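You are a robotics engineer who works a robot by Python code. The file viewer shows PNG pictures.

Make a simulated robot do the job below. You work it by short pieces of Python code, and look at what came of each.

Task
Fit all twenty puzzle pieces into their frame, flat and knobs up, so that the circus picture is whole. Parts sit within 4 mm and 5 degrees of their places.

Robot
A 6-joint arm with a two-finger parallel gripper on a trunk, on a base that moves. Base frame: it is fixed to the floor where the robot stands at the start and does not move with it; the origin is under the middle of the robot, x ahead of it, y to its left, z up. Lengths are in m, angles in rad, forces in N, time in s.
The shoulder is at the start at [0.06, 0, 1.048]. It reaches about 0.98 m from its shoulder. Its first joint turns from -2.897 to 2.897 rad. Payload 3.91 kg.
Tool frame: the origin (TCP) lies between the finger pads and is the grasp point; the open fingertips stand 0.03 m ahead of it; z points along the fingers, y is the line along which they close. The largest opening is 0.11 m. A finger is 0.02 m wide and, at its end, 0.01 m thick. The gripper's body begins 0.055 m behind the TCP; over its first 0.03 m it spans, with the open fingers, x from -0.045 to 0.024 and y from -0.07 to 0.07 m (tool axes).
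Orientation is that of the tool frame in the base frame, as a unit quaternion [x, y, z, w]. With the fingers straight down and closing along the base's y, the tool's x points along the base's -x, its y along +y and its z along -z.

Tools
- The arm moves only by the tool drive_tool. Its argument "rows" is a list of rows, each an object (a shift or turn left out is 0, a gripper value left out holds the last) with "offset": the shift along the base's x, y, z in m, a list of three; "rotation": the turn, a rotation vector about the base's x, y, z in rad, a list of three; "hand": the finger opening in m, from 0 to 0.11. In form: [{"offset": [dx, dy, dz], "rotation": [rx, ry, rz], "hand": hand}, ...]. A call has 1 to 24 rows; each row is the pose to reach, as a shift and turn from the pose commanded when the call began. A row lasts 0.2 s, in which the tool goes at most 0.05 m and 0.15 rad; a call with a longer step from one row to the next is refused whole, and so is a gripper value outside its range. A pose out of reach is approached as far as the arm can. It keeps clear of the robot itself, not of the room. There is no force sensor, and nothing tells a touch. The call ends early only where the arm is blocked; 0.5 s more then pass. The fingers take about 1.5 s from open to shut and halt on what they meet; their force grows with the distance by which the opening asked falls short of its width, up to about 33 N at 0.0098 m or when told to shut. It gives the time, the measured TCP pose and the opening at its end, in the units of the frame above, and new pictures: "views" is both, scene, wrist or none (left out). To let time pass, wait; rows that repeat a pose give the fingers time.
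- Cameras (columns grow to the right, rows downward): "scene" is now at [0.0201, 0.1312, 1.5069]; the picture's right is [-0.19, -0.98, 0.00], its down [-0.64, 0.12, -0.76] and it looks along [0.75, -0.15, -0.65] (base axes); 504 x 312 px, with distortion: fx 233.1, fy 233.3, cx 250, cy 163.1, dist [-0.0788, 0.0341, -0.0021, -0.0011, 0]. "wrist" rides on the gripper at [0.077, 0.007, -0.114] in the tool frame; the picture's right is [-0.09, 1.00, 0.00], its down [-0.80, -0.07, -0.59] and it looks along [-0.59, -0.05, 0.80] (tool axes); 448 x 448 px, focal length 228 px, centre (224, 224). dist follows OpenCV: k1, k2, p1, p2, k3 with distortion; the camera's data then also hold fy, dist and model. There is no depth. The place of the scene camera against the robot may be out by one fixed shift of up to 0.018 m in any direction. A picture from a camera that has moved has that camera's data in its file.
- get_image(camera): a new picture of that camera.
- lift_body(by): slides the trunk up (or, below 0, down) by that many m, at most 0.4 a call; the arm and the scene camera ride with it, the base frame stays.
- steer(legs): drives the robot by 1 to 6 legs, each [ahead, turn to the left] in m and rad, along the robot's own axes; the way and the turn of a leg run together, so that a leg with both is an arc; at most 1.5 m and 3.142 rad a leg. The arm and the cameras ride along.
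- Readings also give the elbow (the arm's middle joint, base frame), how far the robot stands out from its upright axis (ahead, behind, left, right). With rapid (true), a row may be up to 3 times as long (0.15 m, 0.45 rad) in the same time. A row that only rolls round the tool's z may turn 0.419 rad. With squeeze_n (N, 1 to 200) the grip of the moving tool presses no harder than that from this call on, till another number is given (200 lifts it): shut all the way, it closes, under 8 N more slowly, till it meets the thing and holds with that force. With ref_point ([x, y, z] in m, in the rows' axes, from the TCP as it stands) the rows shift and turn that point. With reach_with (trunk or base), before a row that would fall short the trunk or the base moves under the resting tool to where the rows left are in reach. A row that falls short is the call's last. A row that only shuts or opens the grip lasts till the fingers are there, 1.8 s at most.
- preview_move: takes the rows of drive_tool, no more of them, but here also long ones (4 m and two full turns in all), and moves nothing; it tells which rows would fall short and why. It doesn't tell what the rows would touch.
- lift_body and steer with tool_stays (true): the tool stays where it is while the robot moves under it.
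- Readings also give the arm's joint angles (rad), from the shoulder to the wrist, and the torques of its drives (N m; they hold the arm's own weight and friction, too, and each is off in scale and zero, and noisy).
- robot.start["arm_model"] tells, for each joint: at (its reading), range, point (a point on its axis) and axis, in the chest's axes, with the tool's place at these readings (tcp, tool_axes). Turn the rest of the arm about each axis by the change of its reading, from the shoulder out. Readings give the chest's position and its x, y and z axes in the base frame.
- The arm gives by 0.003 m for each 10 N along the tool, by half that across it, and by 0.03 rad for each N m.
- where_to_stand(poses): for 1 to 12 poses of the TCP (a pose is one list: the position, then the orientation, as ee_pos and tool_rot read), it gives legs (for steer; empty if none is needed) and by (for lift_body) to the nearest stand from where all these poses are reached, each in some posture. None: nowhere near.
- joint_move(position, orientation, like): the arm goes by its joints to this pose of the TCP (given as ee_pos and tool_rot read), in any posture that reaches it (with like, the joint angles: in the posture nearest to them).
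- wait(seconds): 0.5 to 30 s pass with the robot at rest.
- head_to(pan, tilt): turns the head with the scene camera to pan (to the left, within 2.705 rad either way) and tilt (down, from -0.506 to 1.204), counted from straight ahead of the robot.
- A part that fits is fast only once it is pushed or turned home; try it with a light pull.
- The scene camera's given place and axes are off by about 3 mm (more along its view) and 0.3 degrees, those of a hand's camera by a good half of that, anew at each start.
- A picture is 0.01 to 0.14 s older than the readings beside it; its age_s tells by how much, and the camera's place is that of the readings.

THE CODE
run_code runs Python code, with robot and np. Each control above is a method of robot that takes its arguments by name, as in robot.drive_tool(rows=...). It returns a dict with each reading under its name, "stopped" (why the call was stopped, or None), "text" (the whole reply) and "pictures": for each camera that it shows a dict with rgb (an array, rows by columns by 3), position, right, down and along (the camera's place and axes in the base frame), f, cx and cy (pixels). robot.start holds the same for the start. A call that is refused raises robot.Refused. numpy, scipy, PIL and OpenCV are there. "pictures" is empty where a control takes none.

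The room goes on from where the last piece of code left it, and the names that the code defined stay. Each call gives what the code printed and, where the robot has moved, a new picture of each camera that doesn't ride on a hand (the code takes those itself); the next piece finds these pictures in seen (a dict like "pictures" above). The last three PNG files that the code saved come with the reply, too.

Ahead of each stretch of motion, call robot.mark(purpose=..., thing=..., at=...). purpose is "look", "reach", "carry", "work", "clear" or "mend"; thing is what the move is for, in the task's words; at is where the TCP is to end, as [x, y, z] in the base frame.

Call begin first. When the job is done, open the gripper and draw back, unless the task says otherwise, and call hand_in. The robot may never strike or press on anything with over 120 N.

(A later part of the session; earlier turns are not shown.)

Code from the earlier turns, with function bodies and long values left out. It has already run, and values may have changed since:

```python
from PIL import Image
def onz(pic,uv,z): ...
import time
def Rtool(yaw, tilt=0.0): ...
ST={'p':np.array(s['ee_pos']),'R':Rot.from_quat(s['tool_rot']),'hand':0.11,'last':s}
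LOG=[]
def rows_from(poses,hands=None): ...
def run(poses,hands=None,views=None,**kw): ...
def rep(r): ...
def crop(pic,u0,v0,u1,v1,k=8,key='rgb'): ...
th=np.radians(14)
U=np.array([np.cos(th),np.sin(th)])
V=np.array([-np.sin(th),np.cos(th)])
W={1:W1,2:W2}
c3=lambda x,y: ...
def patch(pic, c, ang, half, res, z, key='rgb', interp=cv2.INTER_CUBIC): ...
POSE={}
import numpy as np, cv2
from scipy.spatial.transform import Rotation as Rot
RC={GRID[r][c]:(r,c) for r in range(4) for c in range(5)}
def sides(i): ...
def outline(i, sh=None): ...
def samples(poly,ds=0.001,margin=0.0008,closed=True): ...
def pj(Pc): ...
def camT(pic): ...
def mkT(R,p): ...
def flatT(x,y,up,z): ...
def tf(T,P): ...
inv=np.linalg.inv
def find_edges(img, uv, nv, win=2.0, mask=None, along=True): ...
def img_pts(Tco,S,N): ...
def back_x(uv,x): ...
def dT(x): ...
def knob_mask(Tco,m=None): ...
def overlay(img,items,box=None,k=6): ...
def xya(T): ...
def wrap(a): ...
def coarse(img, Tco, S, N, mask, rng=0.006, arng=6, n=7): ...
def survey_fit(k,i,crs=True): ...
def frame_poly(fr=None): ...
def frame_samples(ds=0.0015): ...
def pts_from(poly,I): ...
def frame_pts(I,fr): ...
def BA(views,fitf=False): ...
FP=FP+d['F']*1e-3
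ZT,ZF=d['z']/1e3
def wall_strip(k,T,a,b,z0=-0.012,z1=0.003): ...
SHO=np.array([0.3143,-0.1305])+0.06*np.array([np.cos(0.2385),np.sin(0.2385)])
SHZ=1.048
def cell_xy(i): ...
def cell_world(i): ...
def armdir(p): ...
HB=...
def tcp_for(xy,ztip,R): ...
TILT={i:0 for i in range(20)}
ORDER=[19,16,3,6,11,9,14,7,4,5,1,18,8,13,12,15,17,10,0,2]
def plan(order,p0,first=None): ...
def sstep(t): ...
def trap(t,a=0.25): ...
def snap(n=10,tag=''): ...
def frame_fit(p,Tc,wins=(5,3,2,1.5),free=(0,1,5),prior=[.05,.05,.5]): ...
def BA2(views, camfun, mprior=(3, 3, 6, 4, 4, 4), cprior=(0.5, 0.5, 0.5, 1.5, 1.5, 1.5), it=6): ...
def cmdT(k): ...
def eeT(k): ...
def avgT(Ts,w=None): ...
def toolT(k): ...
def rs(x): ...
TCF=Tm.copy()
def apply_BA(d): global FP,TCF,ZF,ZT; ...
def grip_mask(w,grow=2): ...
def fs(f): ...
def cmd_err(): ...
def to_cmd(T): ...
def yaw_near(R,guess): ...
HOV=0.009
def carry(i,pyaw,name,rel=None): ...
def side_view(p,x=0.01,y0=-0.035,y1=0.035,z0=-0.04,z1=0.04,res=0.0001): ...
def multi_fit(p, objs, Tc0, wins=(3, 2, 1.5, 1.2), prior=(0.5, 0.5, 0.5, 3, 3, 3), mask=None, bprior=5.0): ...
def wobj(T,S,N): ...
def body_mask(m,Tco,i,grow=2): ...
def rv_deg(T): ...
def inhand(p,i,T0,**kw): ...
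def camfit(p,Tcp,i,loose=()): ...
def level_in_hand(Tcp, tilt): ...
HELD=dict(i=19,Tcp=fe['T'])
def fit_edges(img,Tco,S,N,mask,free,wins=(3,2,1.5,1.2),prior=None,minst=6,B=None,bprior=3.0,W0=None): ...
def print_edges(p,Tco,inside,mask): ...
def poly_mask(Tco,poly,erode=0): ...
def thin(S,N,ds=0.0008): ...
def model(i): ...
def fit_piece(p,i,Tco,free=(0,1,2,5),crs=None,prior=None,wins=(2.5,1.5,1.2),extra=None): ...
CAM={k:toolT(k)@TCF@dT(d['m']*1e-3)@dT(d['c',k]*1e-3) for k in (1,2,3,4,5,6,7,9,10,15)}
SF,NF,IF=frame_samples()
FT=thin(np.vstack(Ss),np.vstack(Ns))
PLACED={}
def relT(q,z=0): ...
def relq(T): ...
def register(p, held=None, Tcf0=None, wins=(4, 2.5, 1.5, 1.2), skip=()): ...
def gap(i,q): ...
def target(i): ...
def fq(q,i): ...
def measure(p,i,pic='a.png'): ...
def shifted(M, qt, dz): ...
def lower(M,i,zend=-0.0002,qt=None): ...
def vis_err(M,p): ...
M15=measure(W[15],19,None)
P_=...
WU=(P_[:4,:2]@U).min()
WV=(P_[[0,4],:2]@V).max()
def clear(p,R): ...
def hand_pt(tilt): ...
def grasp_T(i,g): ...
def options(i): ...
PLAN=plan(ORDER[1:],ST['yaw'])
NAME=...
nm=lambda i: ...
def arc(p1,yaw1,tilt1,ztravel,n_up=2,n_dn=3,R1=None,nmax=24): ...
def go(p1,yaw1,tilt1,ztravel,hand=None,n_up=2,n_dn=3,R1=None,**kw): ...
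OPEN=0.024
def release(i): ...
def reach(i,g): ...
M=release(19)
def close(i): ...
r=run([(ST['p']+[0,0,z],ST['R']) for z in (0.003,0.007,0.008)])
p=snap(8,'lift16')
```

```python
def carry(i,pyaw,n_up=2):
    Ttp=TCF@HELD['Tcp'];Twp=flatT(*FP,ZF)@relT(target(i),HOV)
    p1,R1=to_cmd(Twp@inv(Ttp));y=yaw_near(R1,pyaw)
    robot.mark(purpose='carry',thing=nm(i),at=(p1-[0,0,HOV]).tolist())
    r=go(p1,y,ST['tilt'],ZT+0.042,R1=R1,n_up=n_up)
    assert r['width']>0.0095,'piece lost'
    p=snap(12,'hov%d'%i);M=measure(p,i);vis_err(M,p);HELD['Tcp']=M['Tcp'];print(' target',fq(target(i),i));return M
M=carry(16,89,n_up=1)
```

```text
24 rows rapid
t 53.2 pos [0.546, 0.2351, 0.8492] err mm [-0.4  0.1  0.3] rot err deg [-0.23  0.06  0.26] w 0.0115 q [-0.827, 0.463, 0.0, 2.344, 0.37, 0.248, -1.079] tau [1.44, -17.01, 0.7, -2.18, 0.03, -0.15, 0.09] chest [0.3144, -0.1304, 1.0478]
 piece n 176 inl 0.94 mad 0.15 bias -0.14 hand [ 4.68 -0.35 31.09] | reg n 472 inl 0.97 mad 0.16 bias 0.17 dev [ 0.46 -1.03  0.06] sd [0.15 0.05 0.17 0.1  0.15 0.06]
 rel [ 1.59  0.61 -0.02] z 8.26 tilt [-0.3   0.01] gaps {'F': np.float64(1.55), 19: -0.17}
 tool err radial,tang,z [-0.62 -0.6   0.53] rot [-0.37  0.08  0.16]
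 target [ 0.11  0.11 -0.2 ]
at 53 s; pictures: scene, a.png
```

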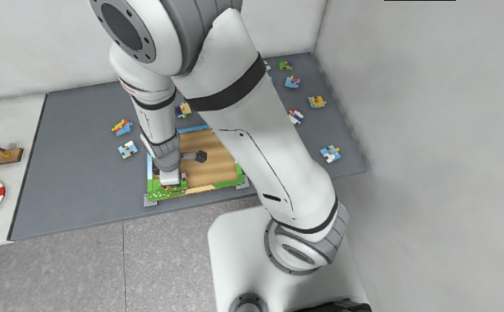

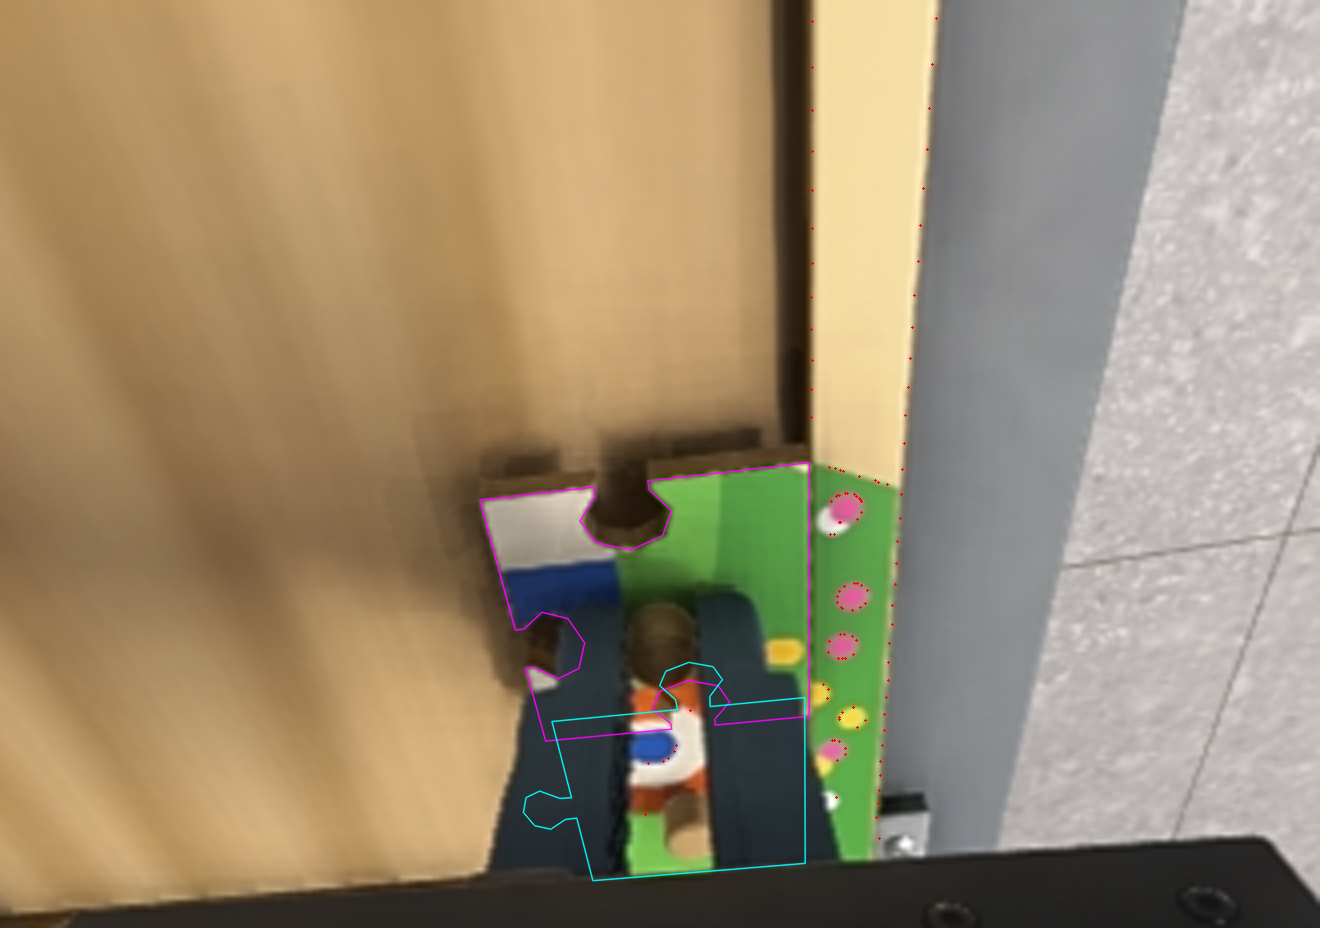

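```python
def adjust(M,i,z=None,n=2,pic='a.png'):
    dz=0 if z is None else z-M['T'][2,3]
    r=run([shifted(M,target(i),dz)]*n);rep(r)
    p=snap(12,'adj%d'%i);M=measure(p,i,pic);vis_err(M,p);HELD['Tcp']=M['Tcp'];return M
M=adjust(M,16,z=0.0072)
```

```text
t 53.8 pos [0.5446, 0.236, 0.8493] err mm [-1.  -0.4  1.5] rot err deg [-0.14 -0.01  0.43] w 0.0115 q [-0.833, 0.466, 0.0, 2.342, 0.374, 0.246, -1.075] tau [0.93, -16.5, 0.57, -2.59, 0.03, 0.08, 0.09] chest [0.3144, -0.1305, 1.0478]
 piece n 174 inl 0.84 mad 0.19 bias -0.14 hand [ 4.63 -0.39 31.19] | reg n 467 inl 0.95 mad 0.18 bias 0.10 dev [-0.9  -0.92  0.61] sd [0.13 0.05 0.16 0.09 0.15 0.06]
 rel [ 0.32 -0.31 -0.1 ] z 7.13 tilt [-0.24 -0.06] gaps {'F': np.float64(0.6), 19: 0.19}
 tool err radial,tang,z [-1.12 -0.41  0.55] rot [-0.41  0.06  0.31]
at 54 s; pictures: scene, a.png
```

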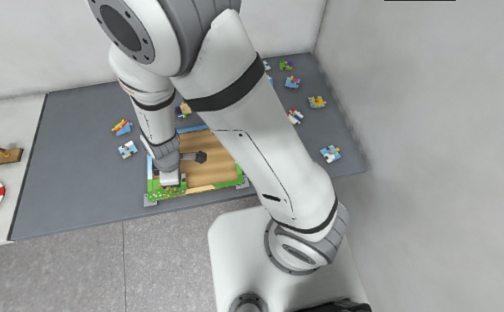

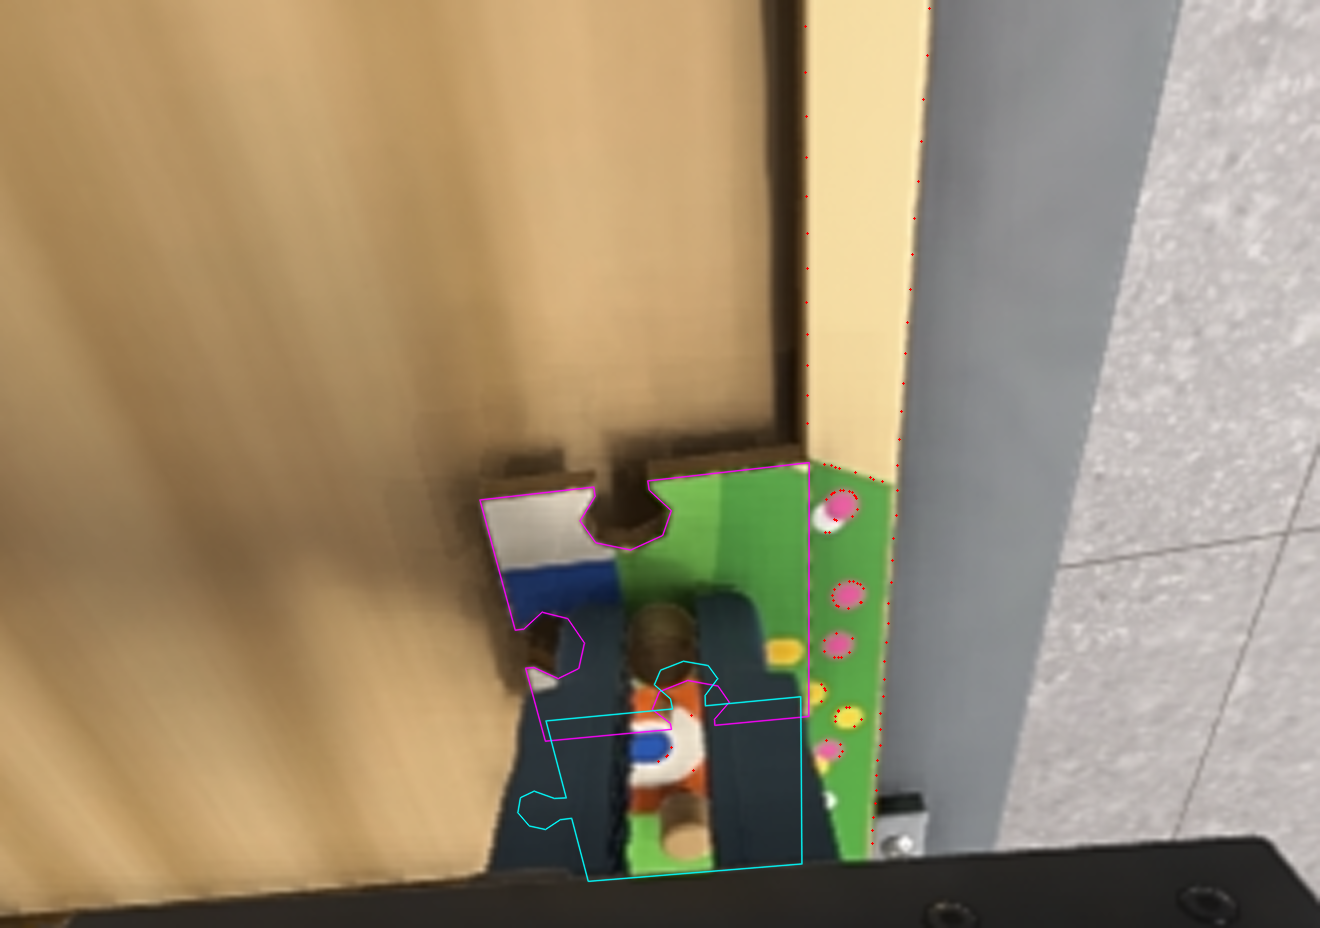

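```python
DZP=-0.0007
def lower(M,i,zend=-0.0008,qt=None):
    qt=target(i) if qt is None else qt;z=M['T'][2,3];dz=zend-z
    ps=[shifted(M,qt,f_*dz) for f_ in (0.0,0.15,0.55,0.9,1.0)]
    r=run(ps);rep(r)
    p=snap(12,'seat%d'%i);M=measure(p,i);vis_err(M,p);HELD['Tcp']=M['Tcp'];return M
M=lower(M,16)
```

```text
t 55.0 pos [0.5448, 0.2376, 0.8431] err mm [-1.1  0.9  3.2] rot err deg [-0.14 -0.01  0.53] w 0.0115 q [-0.831, 0.485, 0.0, 2.339, 0.4, 0.232, -1.103] tau [-0.16, -14.51, 0.38, -1.76, -0.02, -0.09, 0.11] chest [0.3142, -0.1307, 1.0479]
 piece n 177 inl 0.97 mad 0.15 bias -0.15 hand [ 4.83 -0.23 30.95] | reg n 465 inl 0.91 mad 0.19 bias 0.12 dev [-0.19 -0.68  1.28] sd [0.14 0.05 0.16 0.09 0.16 0.06]
 rel [-0.73  0.42  0.05] z 0.41 tilt [-0.24  0.  ] gaps {'F': np.float64(1.36), 19: -0.11}
 tool err radial,tang,z [-0.07 -0.1   1.56] rot [-0.26  0.03  0.37]
at 55 s; pictures: scene, a.png
```

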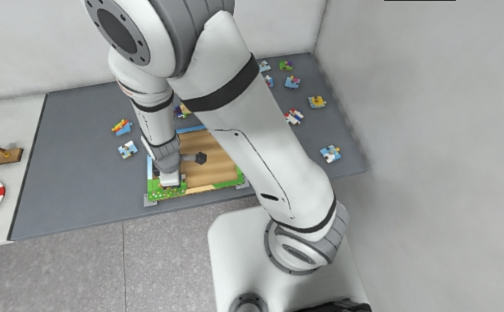

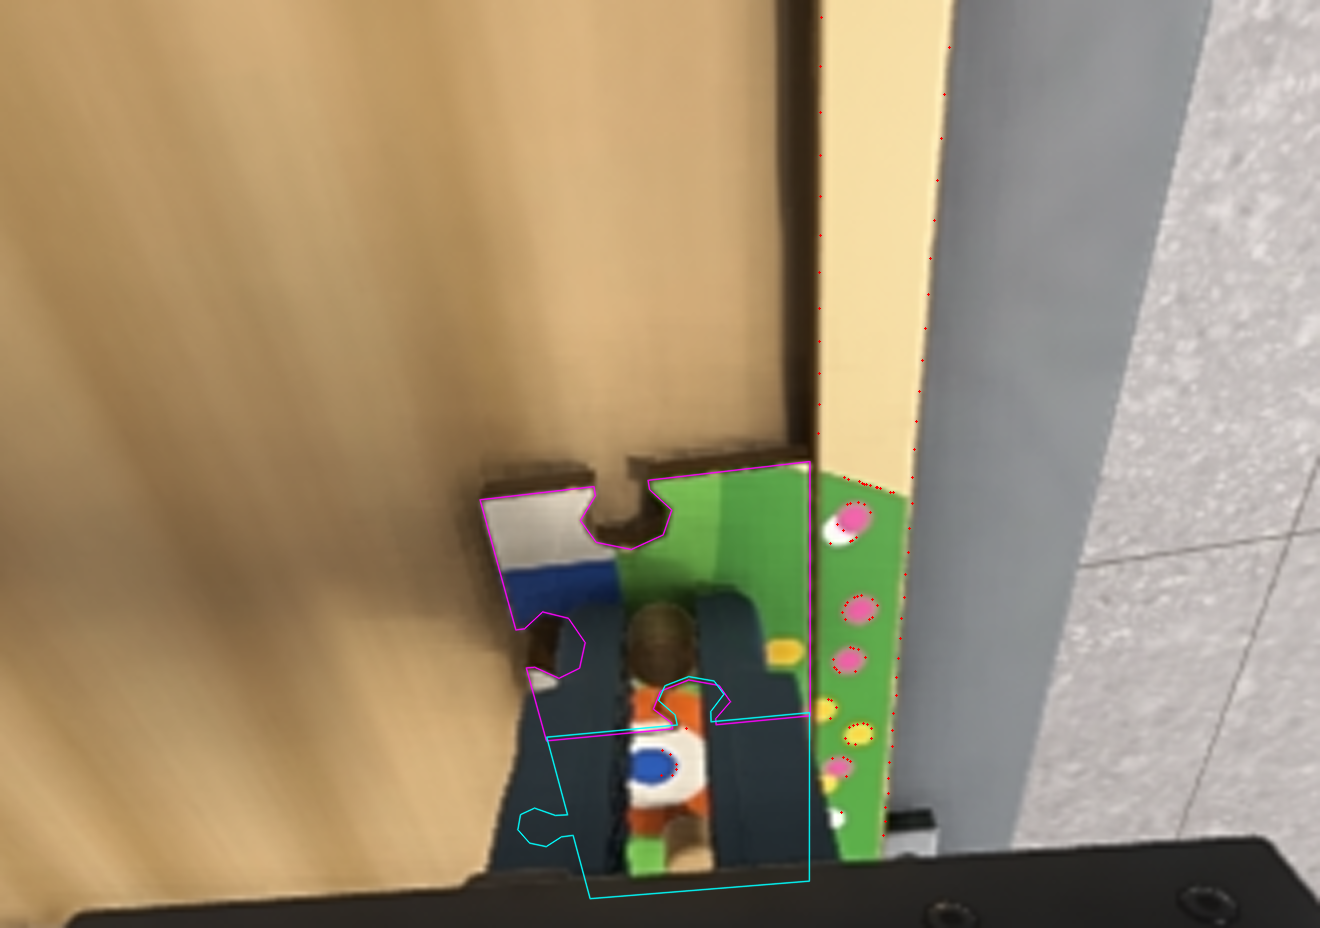

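```python
ks=[k for k in W if str(W[k].get('tag','')).endswith('16')];print([(k,W[k]['tag']) for k in ks])
def zoom(p,box,k=8,g=0.8,top=220): return (255*np.clip(crop(p,*box,k,'rgbf')/top,0,1)**g).astype(np.uint8)
Image.fromarray(np.hstack([zoom(W[k],(175,130,280,245),8) for k in ks[-2:]])).save('a.png')
for L in LOG[-10:]: print(L['time'],L['joint torques'],L['joint angles'])
```

```text
[(19, 'grasp16'), (20, 'held16'), (21, 'lift16'), (22, 'hov16'), (23, 'adj16'), (24, 'seat16')]
38.1 [0.82, -19.33, 0.74, -3.03, -0.12, -0.03, 0.16] [-0.955, 0.543, 0.0, 2.147, -0.002, 0.449, 0.387]
39.3 [1.13, -18.75, -0.14, -2.57, 0.04, -0.02, 0.02] [-0.955, 0.562, 0.0, 2.145, -0.002, 0.431, 0.387]
40.1 [0.15, -19.28, 0.19, -2.97, -0.12, 0.13, 0.1] [-0.956, 0.562, 0.0, 2.15, -0.002, 0.426, 0.398]
40.9 [1.1, -19.06, 0.71, -3.11, -0.05, -0.06, 0.13] [-0.956, 0.562, 0.0, 2.149, -0.002, 0.428, 0.398]
45.7 [1.33, -18.23, 0.76, -2.64, -0.07, -0.04, 0.08] [0.553, 0.538, 0.0, 2.234, -0.305, 0.264, 0.867]
47.1 [1.01, -17.94, 0.3, -2.97, -0.18, -0.11, 0.08] [0.553, 0.538, 0.0, 2.234, -0.3, 0.262, 0.864]
48.2 [1.36, -17.37, 0.08, -2.79, -0.01, -0.02, -0.02] [0.555, 0.518, 0.0, 2.234, -0.283, 0.279, 0.841]
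53.2 [1.44, -17.01, 0.7, -2.18, 0.03, -0.15, 0.09] [-0.827, 0.463, 0.0, 2.344, 0.37, 0.248, -1.079]
53.8 [0.93, -16.5, 0.57, -2.59, 0.03, 0.08, 0.09] [-0.833, 0.466, 0.0, 2.342, 0.374, 0.246, -1.075]
55.0 [-0.16, -14.51, 0.38, -1.76, -0.02, -0.09, 0.11] [-0.831, 0.485, 0.0, 2.339, 0.4, 0.232, -1.103]
at 55 s; pictures: a.png
```

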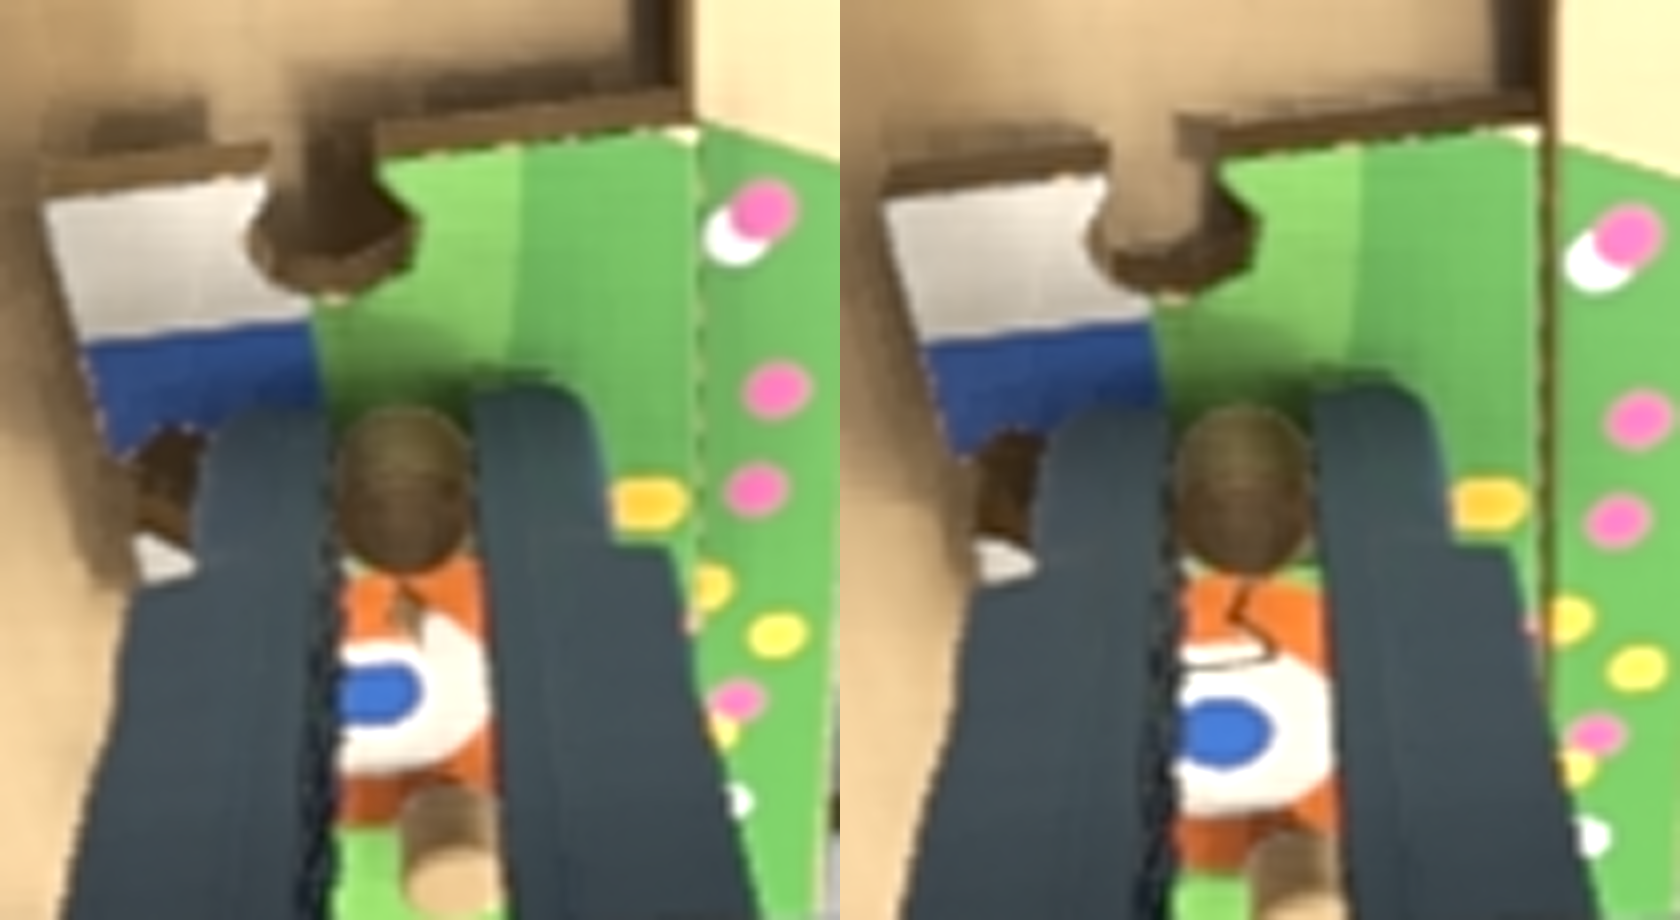

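```python
lib4=r'''
def joint_fit(p,Tcf0,objs,mask,camsig=(2,2,.6,.2,.2,.6),wins=(3.5,2.2,1.5,1.2,1.2)):
    # objs: dict name -> dict(T, S,N,B, sig[7: x,y,z mm, rx,ry,rz deg, scale %], cls, mask)
    Ti=inv(Tcf0);c=Ti[:3,3]-Ti[:3,2]*Ti[2,3]/Ti[2,2]+Ti[:3,2]*0;c=(Ti@inv(TCF)@np.array([0,0,.03,1]))[:3];Tw=mkT(np.eye(3),c)
    u6=np.array([1e-3]*3+[np.pi/180]*3);names=list(objs);n=8+7*len(names);x=np.zeros(n);pw=np.zeros(n)
    pw[:6]=1/np.array(camsig);pw[6:8]=1/0.2
    for a,nm in enumerate(names): pw[8+7*a:15+7*a]=1/np.array(objs[nm]['sig'])
    def Tcf(x): return Tcf0@Tw@dT(x[:6]*u6)@inv(Tw)
    def To(a,x):
        y=x[8+7*a:15+7*a];return objs[names[a]]['T']@dT(y[:6]*u6),1+y[6]/100
    def P(a,x,S):
        T,s=To(a,x);c0=objs[names[a]].get('c0',0);return pj(tf(Tcf(x)@T,(S-c0)*s+c0))
    for win in wins:
        obs=[]
        for a,nm in enumerate(names):
            o=objs[nm];T,s=To(a,x);Tco=Tcf(x)@T;k=tf(Tco,o['S'])[:,2]>0.04
            if k.sum()<5: continue
            S,N,B=o['S'][k],o['N'][k],o['B'][k];uv,nv=img_pts(Tco,S,N);uv=P(a,x,S);b=x[6+o['cls']]*B
            k=(uv>2).all(1)&(uv[:,0]<445)&(uv[:,1]<300)
            if k.sum()<5: continue
            S,B,uv,nv,b=S[k],B[k],uv[k],nv[k],b[k]
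            off,st=find_edges(p['rgbf'],uv+b[:,None]*nv,nv,win,o.get('mask',mask));k=st>6
            if k.sum()<5: continue
            obs.append((a,S[k],B[k],(uv+(off+b)[:,None]*nv)[k],nv[k],(np.minimum(st/25,1)*np.where(B>0,0.8,1))[k]))
        for it in range(3):
            H=np.diag(pw**2);g=pw**2*x;st_={}
            for a,S,B,E,nv,wt in obs:
                cl=6+objs[names[a]]['cls'];f=lambda y:((P(a,y,S)-E)*nv).sum(1)+y[cl]*B
                ii=np.r_[0:6,cl,8+7*a+np.arange(7)];r=f(x);J=np.zeros((len(r),len(ii)))
                for q,j in enumerate(ii):
                    y=x.copy();y[j]+=1e-3;J[:,q]=(f(y)-r)/1e-3
                w=wt**2/(1+(r/(0.3*win))**2)/0.45**2
                H[np.ix_(ii,ii)]+=J.T@(J*w[:,None]);g[ii]+=J.T@(w*r);st_[names[a]]=(len(r),float(np.median(np.abs(r))),float((np.abs(r)<.6).mean()),E)
            x=x-np.linalg.solve(H,g)
    sd=np.sqrt(np.diag(inv(H)))
    return dict(Tcf=Tcf(x),cam=x[:6],bias=x[6:8],T={nm:To(a,x)[0] for a,nm in enumerate(names)},x={nm:x[8+7*a:15+7*a] for a,nm in enumerate(names)},sd={nm:sd[8+7*a:15+7*a] for a,nm in enumerate(names)},stats=st_)
'''
open('lib4.py','w').write(lib4);exec(lib4)
DZP=0.0;PSD={19:np.array([.3,.3,.25])}
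def scene_objs(T0,m,skip=None):
    objs={'rim':dict(T=np.eye(4),S=SF,N=NF,B=np.ones(len(SF)),sig=[.05,.05,.1,.01,.01,.01,.05],cls=0)}
    Ti=inv(T0);c=(Ti@inv(TCF)@np.array([0,0,.03,1]))[:2]
    objs['print']=dict(T=np.eye(4),S=FT[0],N=FT[1],B=np.zeros(len(FT[0])),sig=[.15,.15,.1,.01,.01,.03,.25],cls=0,c0=c)
    for j,q in PLACED.items():
        if j==skip: continue
        m=knob_mask(T0@relT(q),m);S,N,B=model(j);sd=np.hypot(PSD[j],[.15,.15,.2])
        objs[j]=dict(T=relT(q),S=S,N=N,B=B,sig=[sd[0],sd[1],.05,.05,.05,sd[2],.15],cls=1)
    return objs,m
def measure(p,i,pic='a.png',seated=None,update=False):
    f=fit_piece(p,i,HELD['Tcp'],free=range(6),prior=[0,0,.5,.7,.7,0])
    T0=inv(toolT(p['k'])@TCF)@flatT(*FP,ZF);mh=knob_mask(f['T'],grip_mask(p['width']))
    objs,m=scene_objs(T0,knob_mask(f['T'],body_mask(grip_mask(p['width']),f['T'],i)),i)
    g=joint_fit(p,T0,objs,m,wins=(4,2.5,1.5))
    T=inv(g['Tcf'])@f['T'];S,N,B=model(i);zfree=T[2,3]
    if seated is None: Th=relT(relq(T),T[2,3]);sig=[5,5,5,.6,.6,5,.15]
    else:
        o=inv(g['Tcf'])[:3,3];d_=T[:3,3]-o;c=o+d_*(seated[0]*1e-3-o[2])/d_[2];Th=relT([c[0],c[1],relq(T)[2]],c[2]);sig=[5,5,seated[1],.3,.3,5,.15]
    for nm_,o in objs.items(): pass
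    objs[i]=dict(T=Th,S=S,N=N,B=B,sig=sig,cls=1,mask=mh)
    # keep the robot's pose as the prior, but start from the first fit
    dx=g['cam'];Ts=inv(T0)@g['Tcf']
    g2=joint_fit(p,T0,objs,m,wins=(4,2.5,1.5,1.2,1.2))
    T=g2['T'][i];q=relq(T);Tcp=g2['Tcf']@T
    print(' fit',{k:(v[0],round(v[1],2)) for k,v in g2['stats'].items()},'cam',g2['cam'].round(2),'bias',g2['bias'].round(2),'hand',((TCF@Tcp)[:3,3]*1000).round(2))
    nb={j:relq(g2['T'][j]) for j in PLACED if j!=i and j in g2['stats']}
    print('  moved',{j:np.r_[(nb[j]-PLACED[j])[:2]*1000,np.degrees((nb[j]-PLACED[j])[2])].round(2).tolist() for j in nb if g2['stats'][j][0]>25})
    if update:
        for j in nb: PLACED[j]=nb[j];PSD[j]=np.minimum(g2['sd'][j][[0,1,5]],np.maximum(PSD[j],0.05)+0.03)
    print(' REL',fq(q,i),'z %.2f (alone %.2f)'%(T[2,3]*1000,zfree*1000),'tilt',np.degrees(T[:2,2]).round(2),'sd',g2['sd'][i][[0,1,2,5]].round(2),'gaps',{k:round(float(v),2) for k,v in gap(i,q).items()})
    if pic:
        it=[(pj(tf(Tcp,outline(i))),(255,0,255),'poly')]+[(pj(tf(g2['Tcf']@g2['T'][j],outline(j))),(0,255,255),'poly') for j in nb if tf(g2['Tcf']@g2['T'][j],outline(j))[:,2].min()>0.03]
        a_=overlay(p['rgbf'],it,box=(130,90,320,255),k=4);b_=overlay(p['rgbf'],[],box=(130,90,320,255),k=4)
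        Image.fromarray(np.hstack([a_,b_])).save(pic)
    return dict(T=T,q=q,Tcp=Tcp,Tcf=g2['Tcf'],g=g2,sd=g2['sd'][i][[0,1,5]],zfree=zfree)
keep=HELD['Tcp'].copy()
HELD['Tcp']=M15['Tcp'];PL=PLACED.pop(19)
for k,st in ((15,None),(16,None),(17,None),(17,(0,.1)),(18,(0,.1))):
    print(k,W[k]['tag'],st);Mx=measure(W[k],19,None,st)
PLACED[19]=Mx['q'];PSD[19]=Mx['sd'];HELD['Tcp']=keep
for k,st in ((22,None),(23,None),(24,None),(24,(0,.1))):
    print(k,W[k]['tag'],st);t0=time.time();M=measure(W[k],16,'a.png',st)
print(time.time()-t0)
```

```text
15 hov19 None
 fit {'rim': (305, 0.12), 'print': (249, 0.15), 19: (316, 0.13)} cam [0.11 0.16 0.81 0.11 0.06 0.01] bias [ 0.28 -0.17] hand [-0.1  -0.4  31.09]
  moved {}
 REL [-0.51  0.22  0.17] z 8.50 (alone 8.57) tilt [0.3  0.05] sd [0.17 0.19 0.44 0.15] gaps {'F': 0.57}
16 seat19 None
 fit {'rim': (287, 0.09), 'print': (241, 0.13), 19: (313, 0.14)} cam [-1.03 -0.39  0.23  0.07  0.08 -0.02] bias [ 0.29 -0.05] hand [-0.13 -0.35 31.2 ]
  moved {}
 REL [-0.69  0.42  0.32] z 0.36 (alone 0.44) tilt [ 0.32 -0.73] sd [0.17 0.2  0.44 0.15] gaps {'F': 0.32}
17 seat19b None
 fit {'rim': (285, 0.11), 'print': (233, 0.12), 19: (318, 0.12)} cam [-0.91 -0.51  0.25  0.08  0.03  0.18] bias [ 0.29 -0.12] hand [-0.12 -0.38 31.08]
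  moved {}
 REL [ 0.32  0.06 -0.25] z -0.45 (alone -0.39) tilt [ 0.21 -0.13] sd [0.17 0.2  0.43 0.14] gaps {'F': 0.9}
17 seat19b (0, 0.1)
 fit {'rim': (286, 0.11), 'print': (235, 0.13), 19: (318, 0.12)} cam [-0.95 -0.47  0.11  0.11  0.03  0.18] bias [ 0.29 -0.15] hand [ 3.000e-02 -3.700e-01  3.078e+01]
  moved {}
 REL [ 0.44 -0.11 -0.29] z -0.02 (alone -0.39) tilt [ 0.08 -0.04] sd [0.12 0.1  0.1  0.12] gaps {'F': 0.71}
18 free19 (0, 0.1)
 fit {'rim': (280, 0.12), 'print': (238, 0.15), 19: (309, 0.15)} cam [-0.93 -0.45  0.11  0.11  0.07  0.2 ] bias [ 0.3  -0.08] hand [-0.   -0.97 30.77]
  moved {}
 REL [ 0.61  0.16 -0.12] z -0.02 (alone -0.51) tilt [0.06 0.02] sd [0.12 0.1  0.1  0.12] gaps {'F': 1.06}
22 hov16 None
 fit {'rim': (259, 0.15), 'print': (196, 0.18), 19: (20, 0.06), 16: (177, 0.16)} cam [ 0.6  -1.02 -0.1   0.1   0.14 -0.04] bias [ 0.21 -0.16] hand [ 4.61 -0.33 31.24]
  moved {}
 REL [1.37 0.57 0.08] z 8.19 (alone 8.25) tilt [-0.13  0.  ] sd [0.33 0.1  0.46 0.19] gaps {'F': 1.49, 19: -0.15}
23 adj16 None
 fit {'rim': (258, 0.18), 'print': (192, 0.17), 19: (17, 0.07), 16: (173, 0.19)} cam [-0.84 -0.92  0.31  0.17  0.18 -0.  ] bias [ 0.15 -0.16] hand [ 4.61 -0.39 31.16]
  moved {}
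 REL [ 0.28 -0.3  -0.06] z 7.35 (alone 7.39) tilt [-0.03 -0.07] sd [0.33 0.11 0.47 0.21] gaps {'F': 0.63, 19: 0.49}
24 seat16 None
 fit {'rim': (244, 0.17), 'print': (199, 0.2), 19: (29, 0.18), 16: (177, 0.15)} cam [-0.51 -0.63  0.98  0.14  0.26  0.04] bias [ 0.17 -0.19] hand [ 4.91 -0.22 30.8 ]
  moved {19: [-0.45, 0.07, 0.11]}
 REL [-0.3   0.42  0.16] z 0.73 (alone 0.68) tilt [-0.36  0.2 ] sd [0.33 0.1  0.45 0.18] gaps {'F': 1.31, 19: 0.13}
24 seat16 (0, 0.1)
 fit {'rim': (244, 0.18), 'print': (199, 0.2), 19: (29, 0.18), 16: (178, 0.16)} cam [-0.38 -0.61  1.15  0.1   0.23  0.06] bias [ 0.16 -0.12] hand [ 4.62 -0.24 31.39]
  moved {19: [-0.45, 0.05, 0.1]}
 REL [-0.8   0.43  0.11] z 0.02 (alone 0.68) tilt [-0.14  0.05] sd [0.17 0.1  0.1  0.17] gaps {'F': 1.34, 19: -0.35}
0.9815926551818848
at 55 s; pictures: a.png
```

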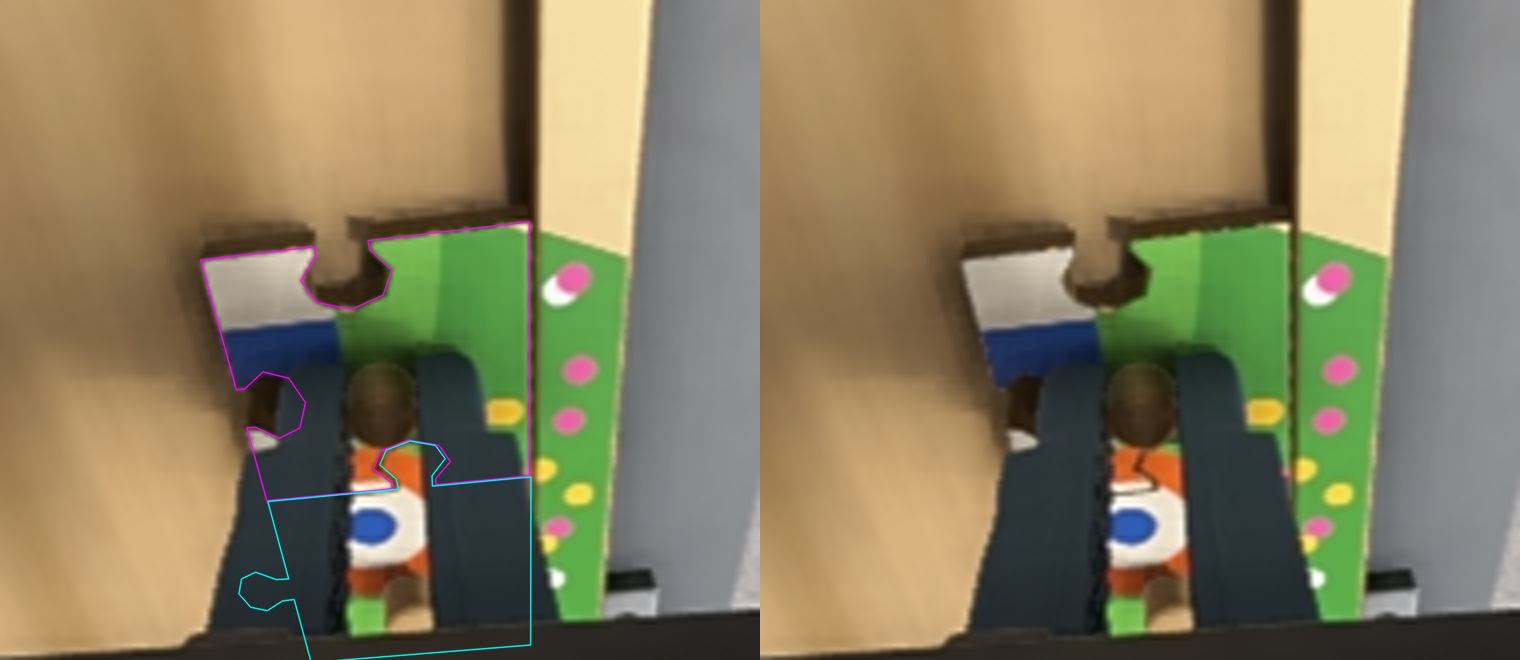

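```python
def nudge(M,i,dq,dz,seated=(0.2,0.3),n=2):
    r=run([shifted(M,M['q']+np.array([dq[0]*1e-3,dq[1]*1e-3,np.radians(dq[2])]),dz*1e-3)]*n);rep(r)
    p=snap(12,'nudge%d'%i);M=measure(p,i,seated=seated);vis_err(M,p);HELD['Tcp']=M['Tcp'];return M
vis_err(M,W[24])
M=nudge(M,16,(0.35,-0.2,-0.1),0.8)
```

```text
tool err radial,tang,z [-0.2  -0.2   1.57] rot [-0.33  0.02  0.41]
t 55.5 pos [0.5452, 0.2367, 0.8421] err mm [-0.6  0.4  1.4] rot err deg [-0.15  0.03  0.06] w 0.0115 q [-0.831, 0.482, 0.0, 2.342, 0.398, 0.229, -1.094] tau [0.87, -15.88, 0.23, -2.24, -0.01, -0.02, 0.16] chest [0.3143, -0.1306, 1.0477]
 fit {'rim': (244, 0.15), 'print': (202, 0.21), 19: (30, 0.21), 16: (177, 0.16)} cam [ 0.21 -1.1   0.71  0.06  0.18 -0.24] bias [ 0.19 -0.15] hand [ 4.65 -0.24 31.17]
  moved {19: [-0.48, 0.05, 0.1]}
 REL [ 0.2   0.38 -0.12] z 0.34 (alone 0.79) tilt [-0.08  0.08] sd [0.22 0.1  0.25 0.17] gaps {'F': 1.28, 19: 0.53}
 tool err radial,tang,z [-0.53 -0.7   0.87] rot [-0.36  0.02  0.27]
at 56 s; pictures: scene, a.png
```

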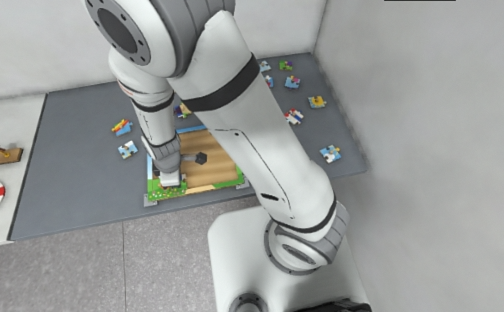

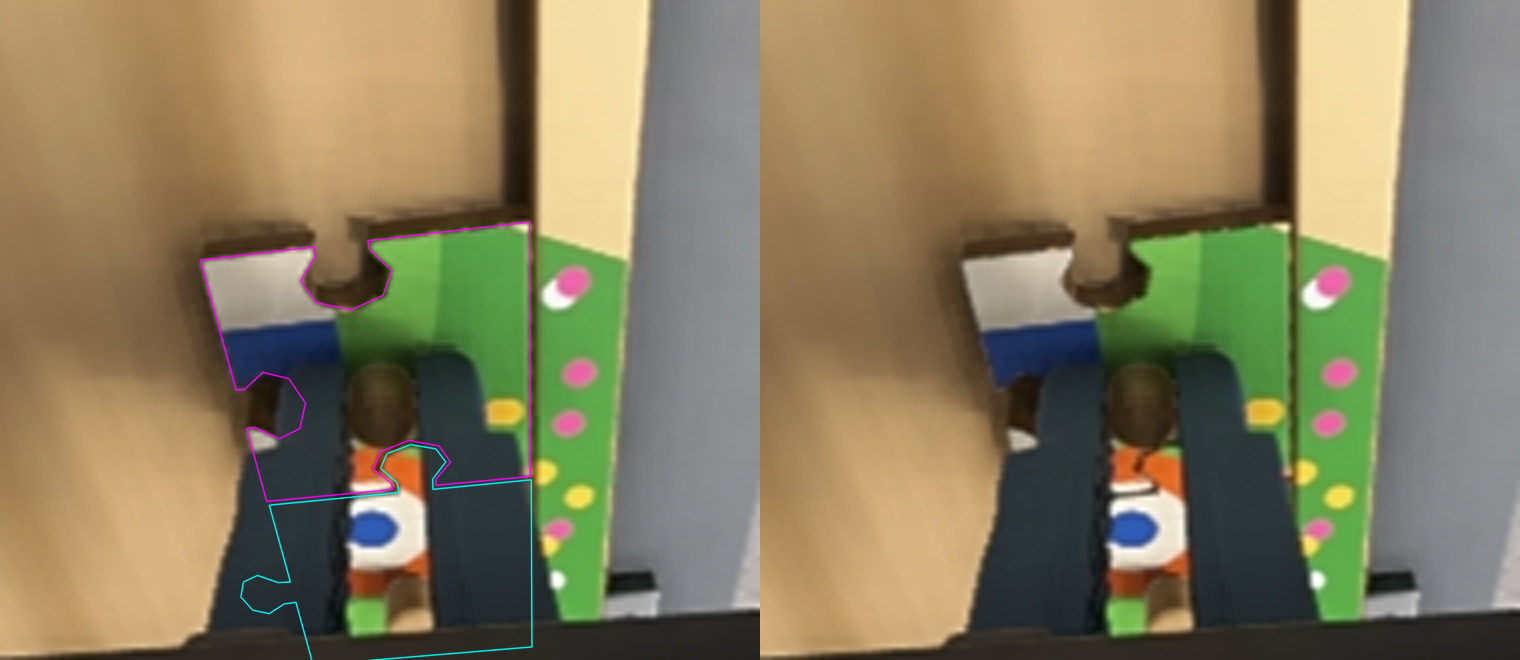

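```python
def release(i):
    robot.mark(purpose='clear',thing=nm(i),at=ST['p'].tolist())
    r=run([(ST['p'],ST['R'])],[OPEN]);print(' released t',r['time'],'w',r['width']);assert r['width']>0.018
    p=snap(10,'free%d'%i);M=measure(p,i,'c.png',seated=(0,.1),update=True);PLACED[i]=M['q'].copy();PSD[i]=M['sd'];return M
M=release(16)
f=reach(3,140)
```

```text
released t 56.1 w 0.0244
 fit {'rim': (228, 0.2), 'print': (125, 0.32), 19: (95, 0.09), 16: (175, 0.2)} cam [ 0.   -1.1   0.95 -0.05  0.23  0.06] bias [ 0.17 -0.19] hand [ 4.48  0.52 31.34]
  moved {19: [-0.46, 0.06, 0.11]}
 REL [ 0.14 -0.34 -0.02] z 0.02 (alone 0.73) tilt [0.03 0.13] sd [0.16 0.11 0.1  0.19] gaps {'F': 0.61, 19: 0.23}
15 rows 
t 59.4 pos [0.8423, 0.271, 0.8372] err mm [-0.1 -0.7  1.3] rot err deg [-0.03  0.09  0.31] w 0.0243 q [-0.452, 0.85, 0.0, 1.531, -0.002, 0.761, -1.997] tau [1.28, -25.14, 0.58, -4.95, -0.05, -0.08, 0.1] chest [0.3144, -0.1305, 1.0478]
 open: n 208 inl 0.97 mad 0.10 bias -0.03 off [-1.73 -0.92  0.34] sd [0.1  0.14 0.29 0.18 0.07]
at 59 s; pictures: scene, c.png, b.png
```

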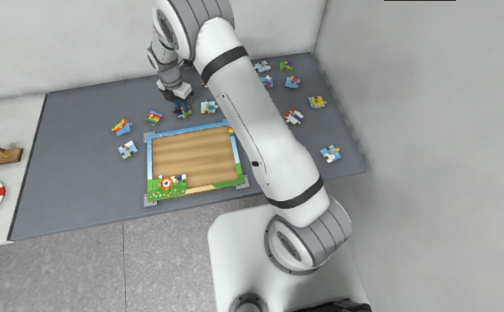

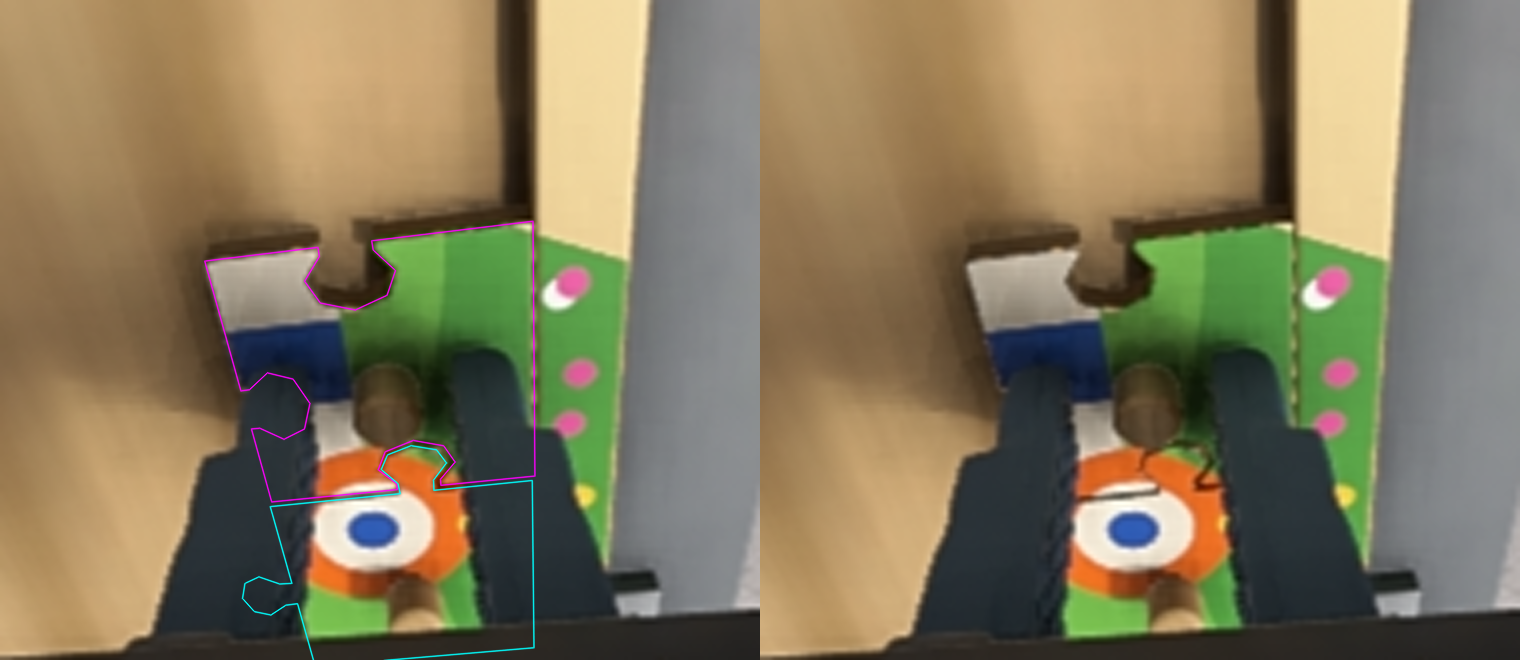

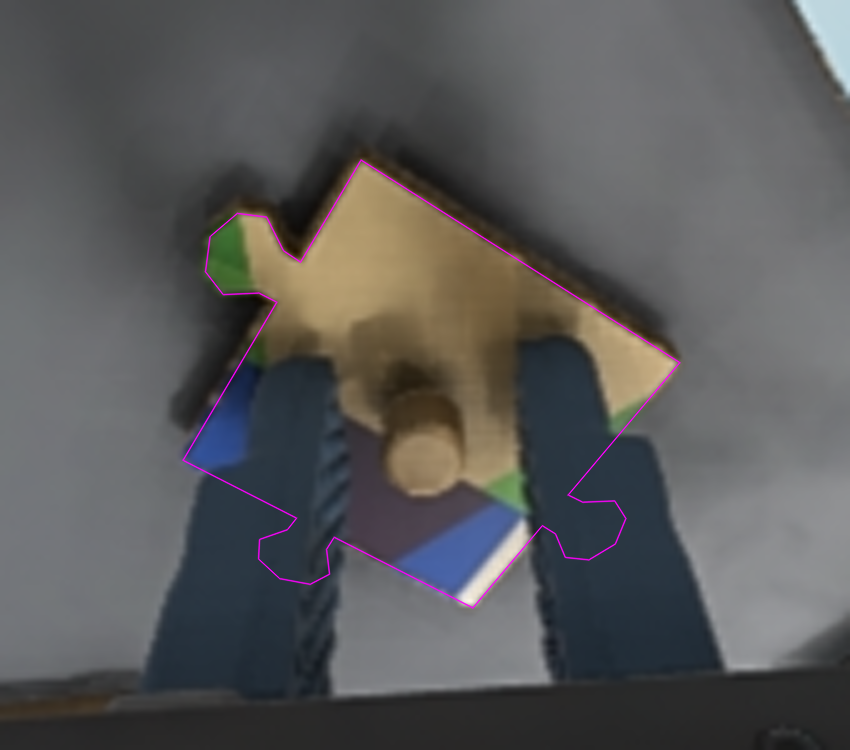

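```python
f=close(3)
assert HELD['off'][2]<0.7
M=carry(3,38)
```

```text
closed t 61.2 w 0.0114
 held: n 197 inl 0.96 mad 0.14 bias -0.09 off [-1.31  0.06  0.1 ] turn [-0.  -0.   0.1]
20 rows 
t 65.5 pos [0.5579, 0.182, 0.8503] err mm [-0.9  0.   1.5] rot err deg [0.08 0.03 0.24] w 0.0114 q [-0.775, 0.431, 0.0, 2.4, 0.003, 0.309, 0.105] tau [1.38, -15.91, 0.77, -1.82, -0.06, -0.05, 0.03] chest [0.3142, -0.1304, 1.0478]
 fit {'rim': (525, 0.22), 'print': (304, 0.19), 19: (246, 0.1), 16: (152, 0.16), 3: (194, 0.13)} cam [-0.24 -1.27  0.4  -0.04 -0.21 -0.02] bias [ 0.22 -0.11] hand [-1.23 -0.33 30.93]
  moved {19: [-0.36, 0.01, -0.01], 16: [-0.03, 0.05, -0.17]}
 REL [ 1.16 -0.25  0.06] z 8.85 (alone 8.75) tilt [0.07 0.17] sd [0.15 0.19 0.41 0.14] gaps {'F': 0.68, 16: 0.04}
 tool err radial,tang,z [-1.3  -0.35  0.67] rot [0.29 0.12 0.22]
 target [-0.02 -0.1   0.2 ]
at 66 s; pictures: scene, b.png, a.png
```

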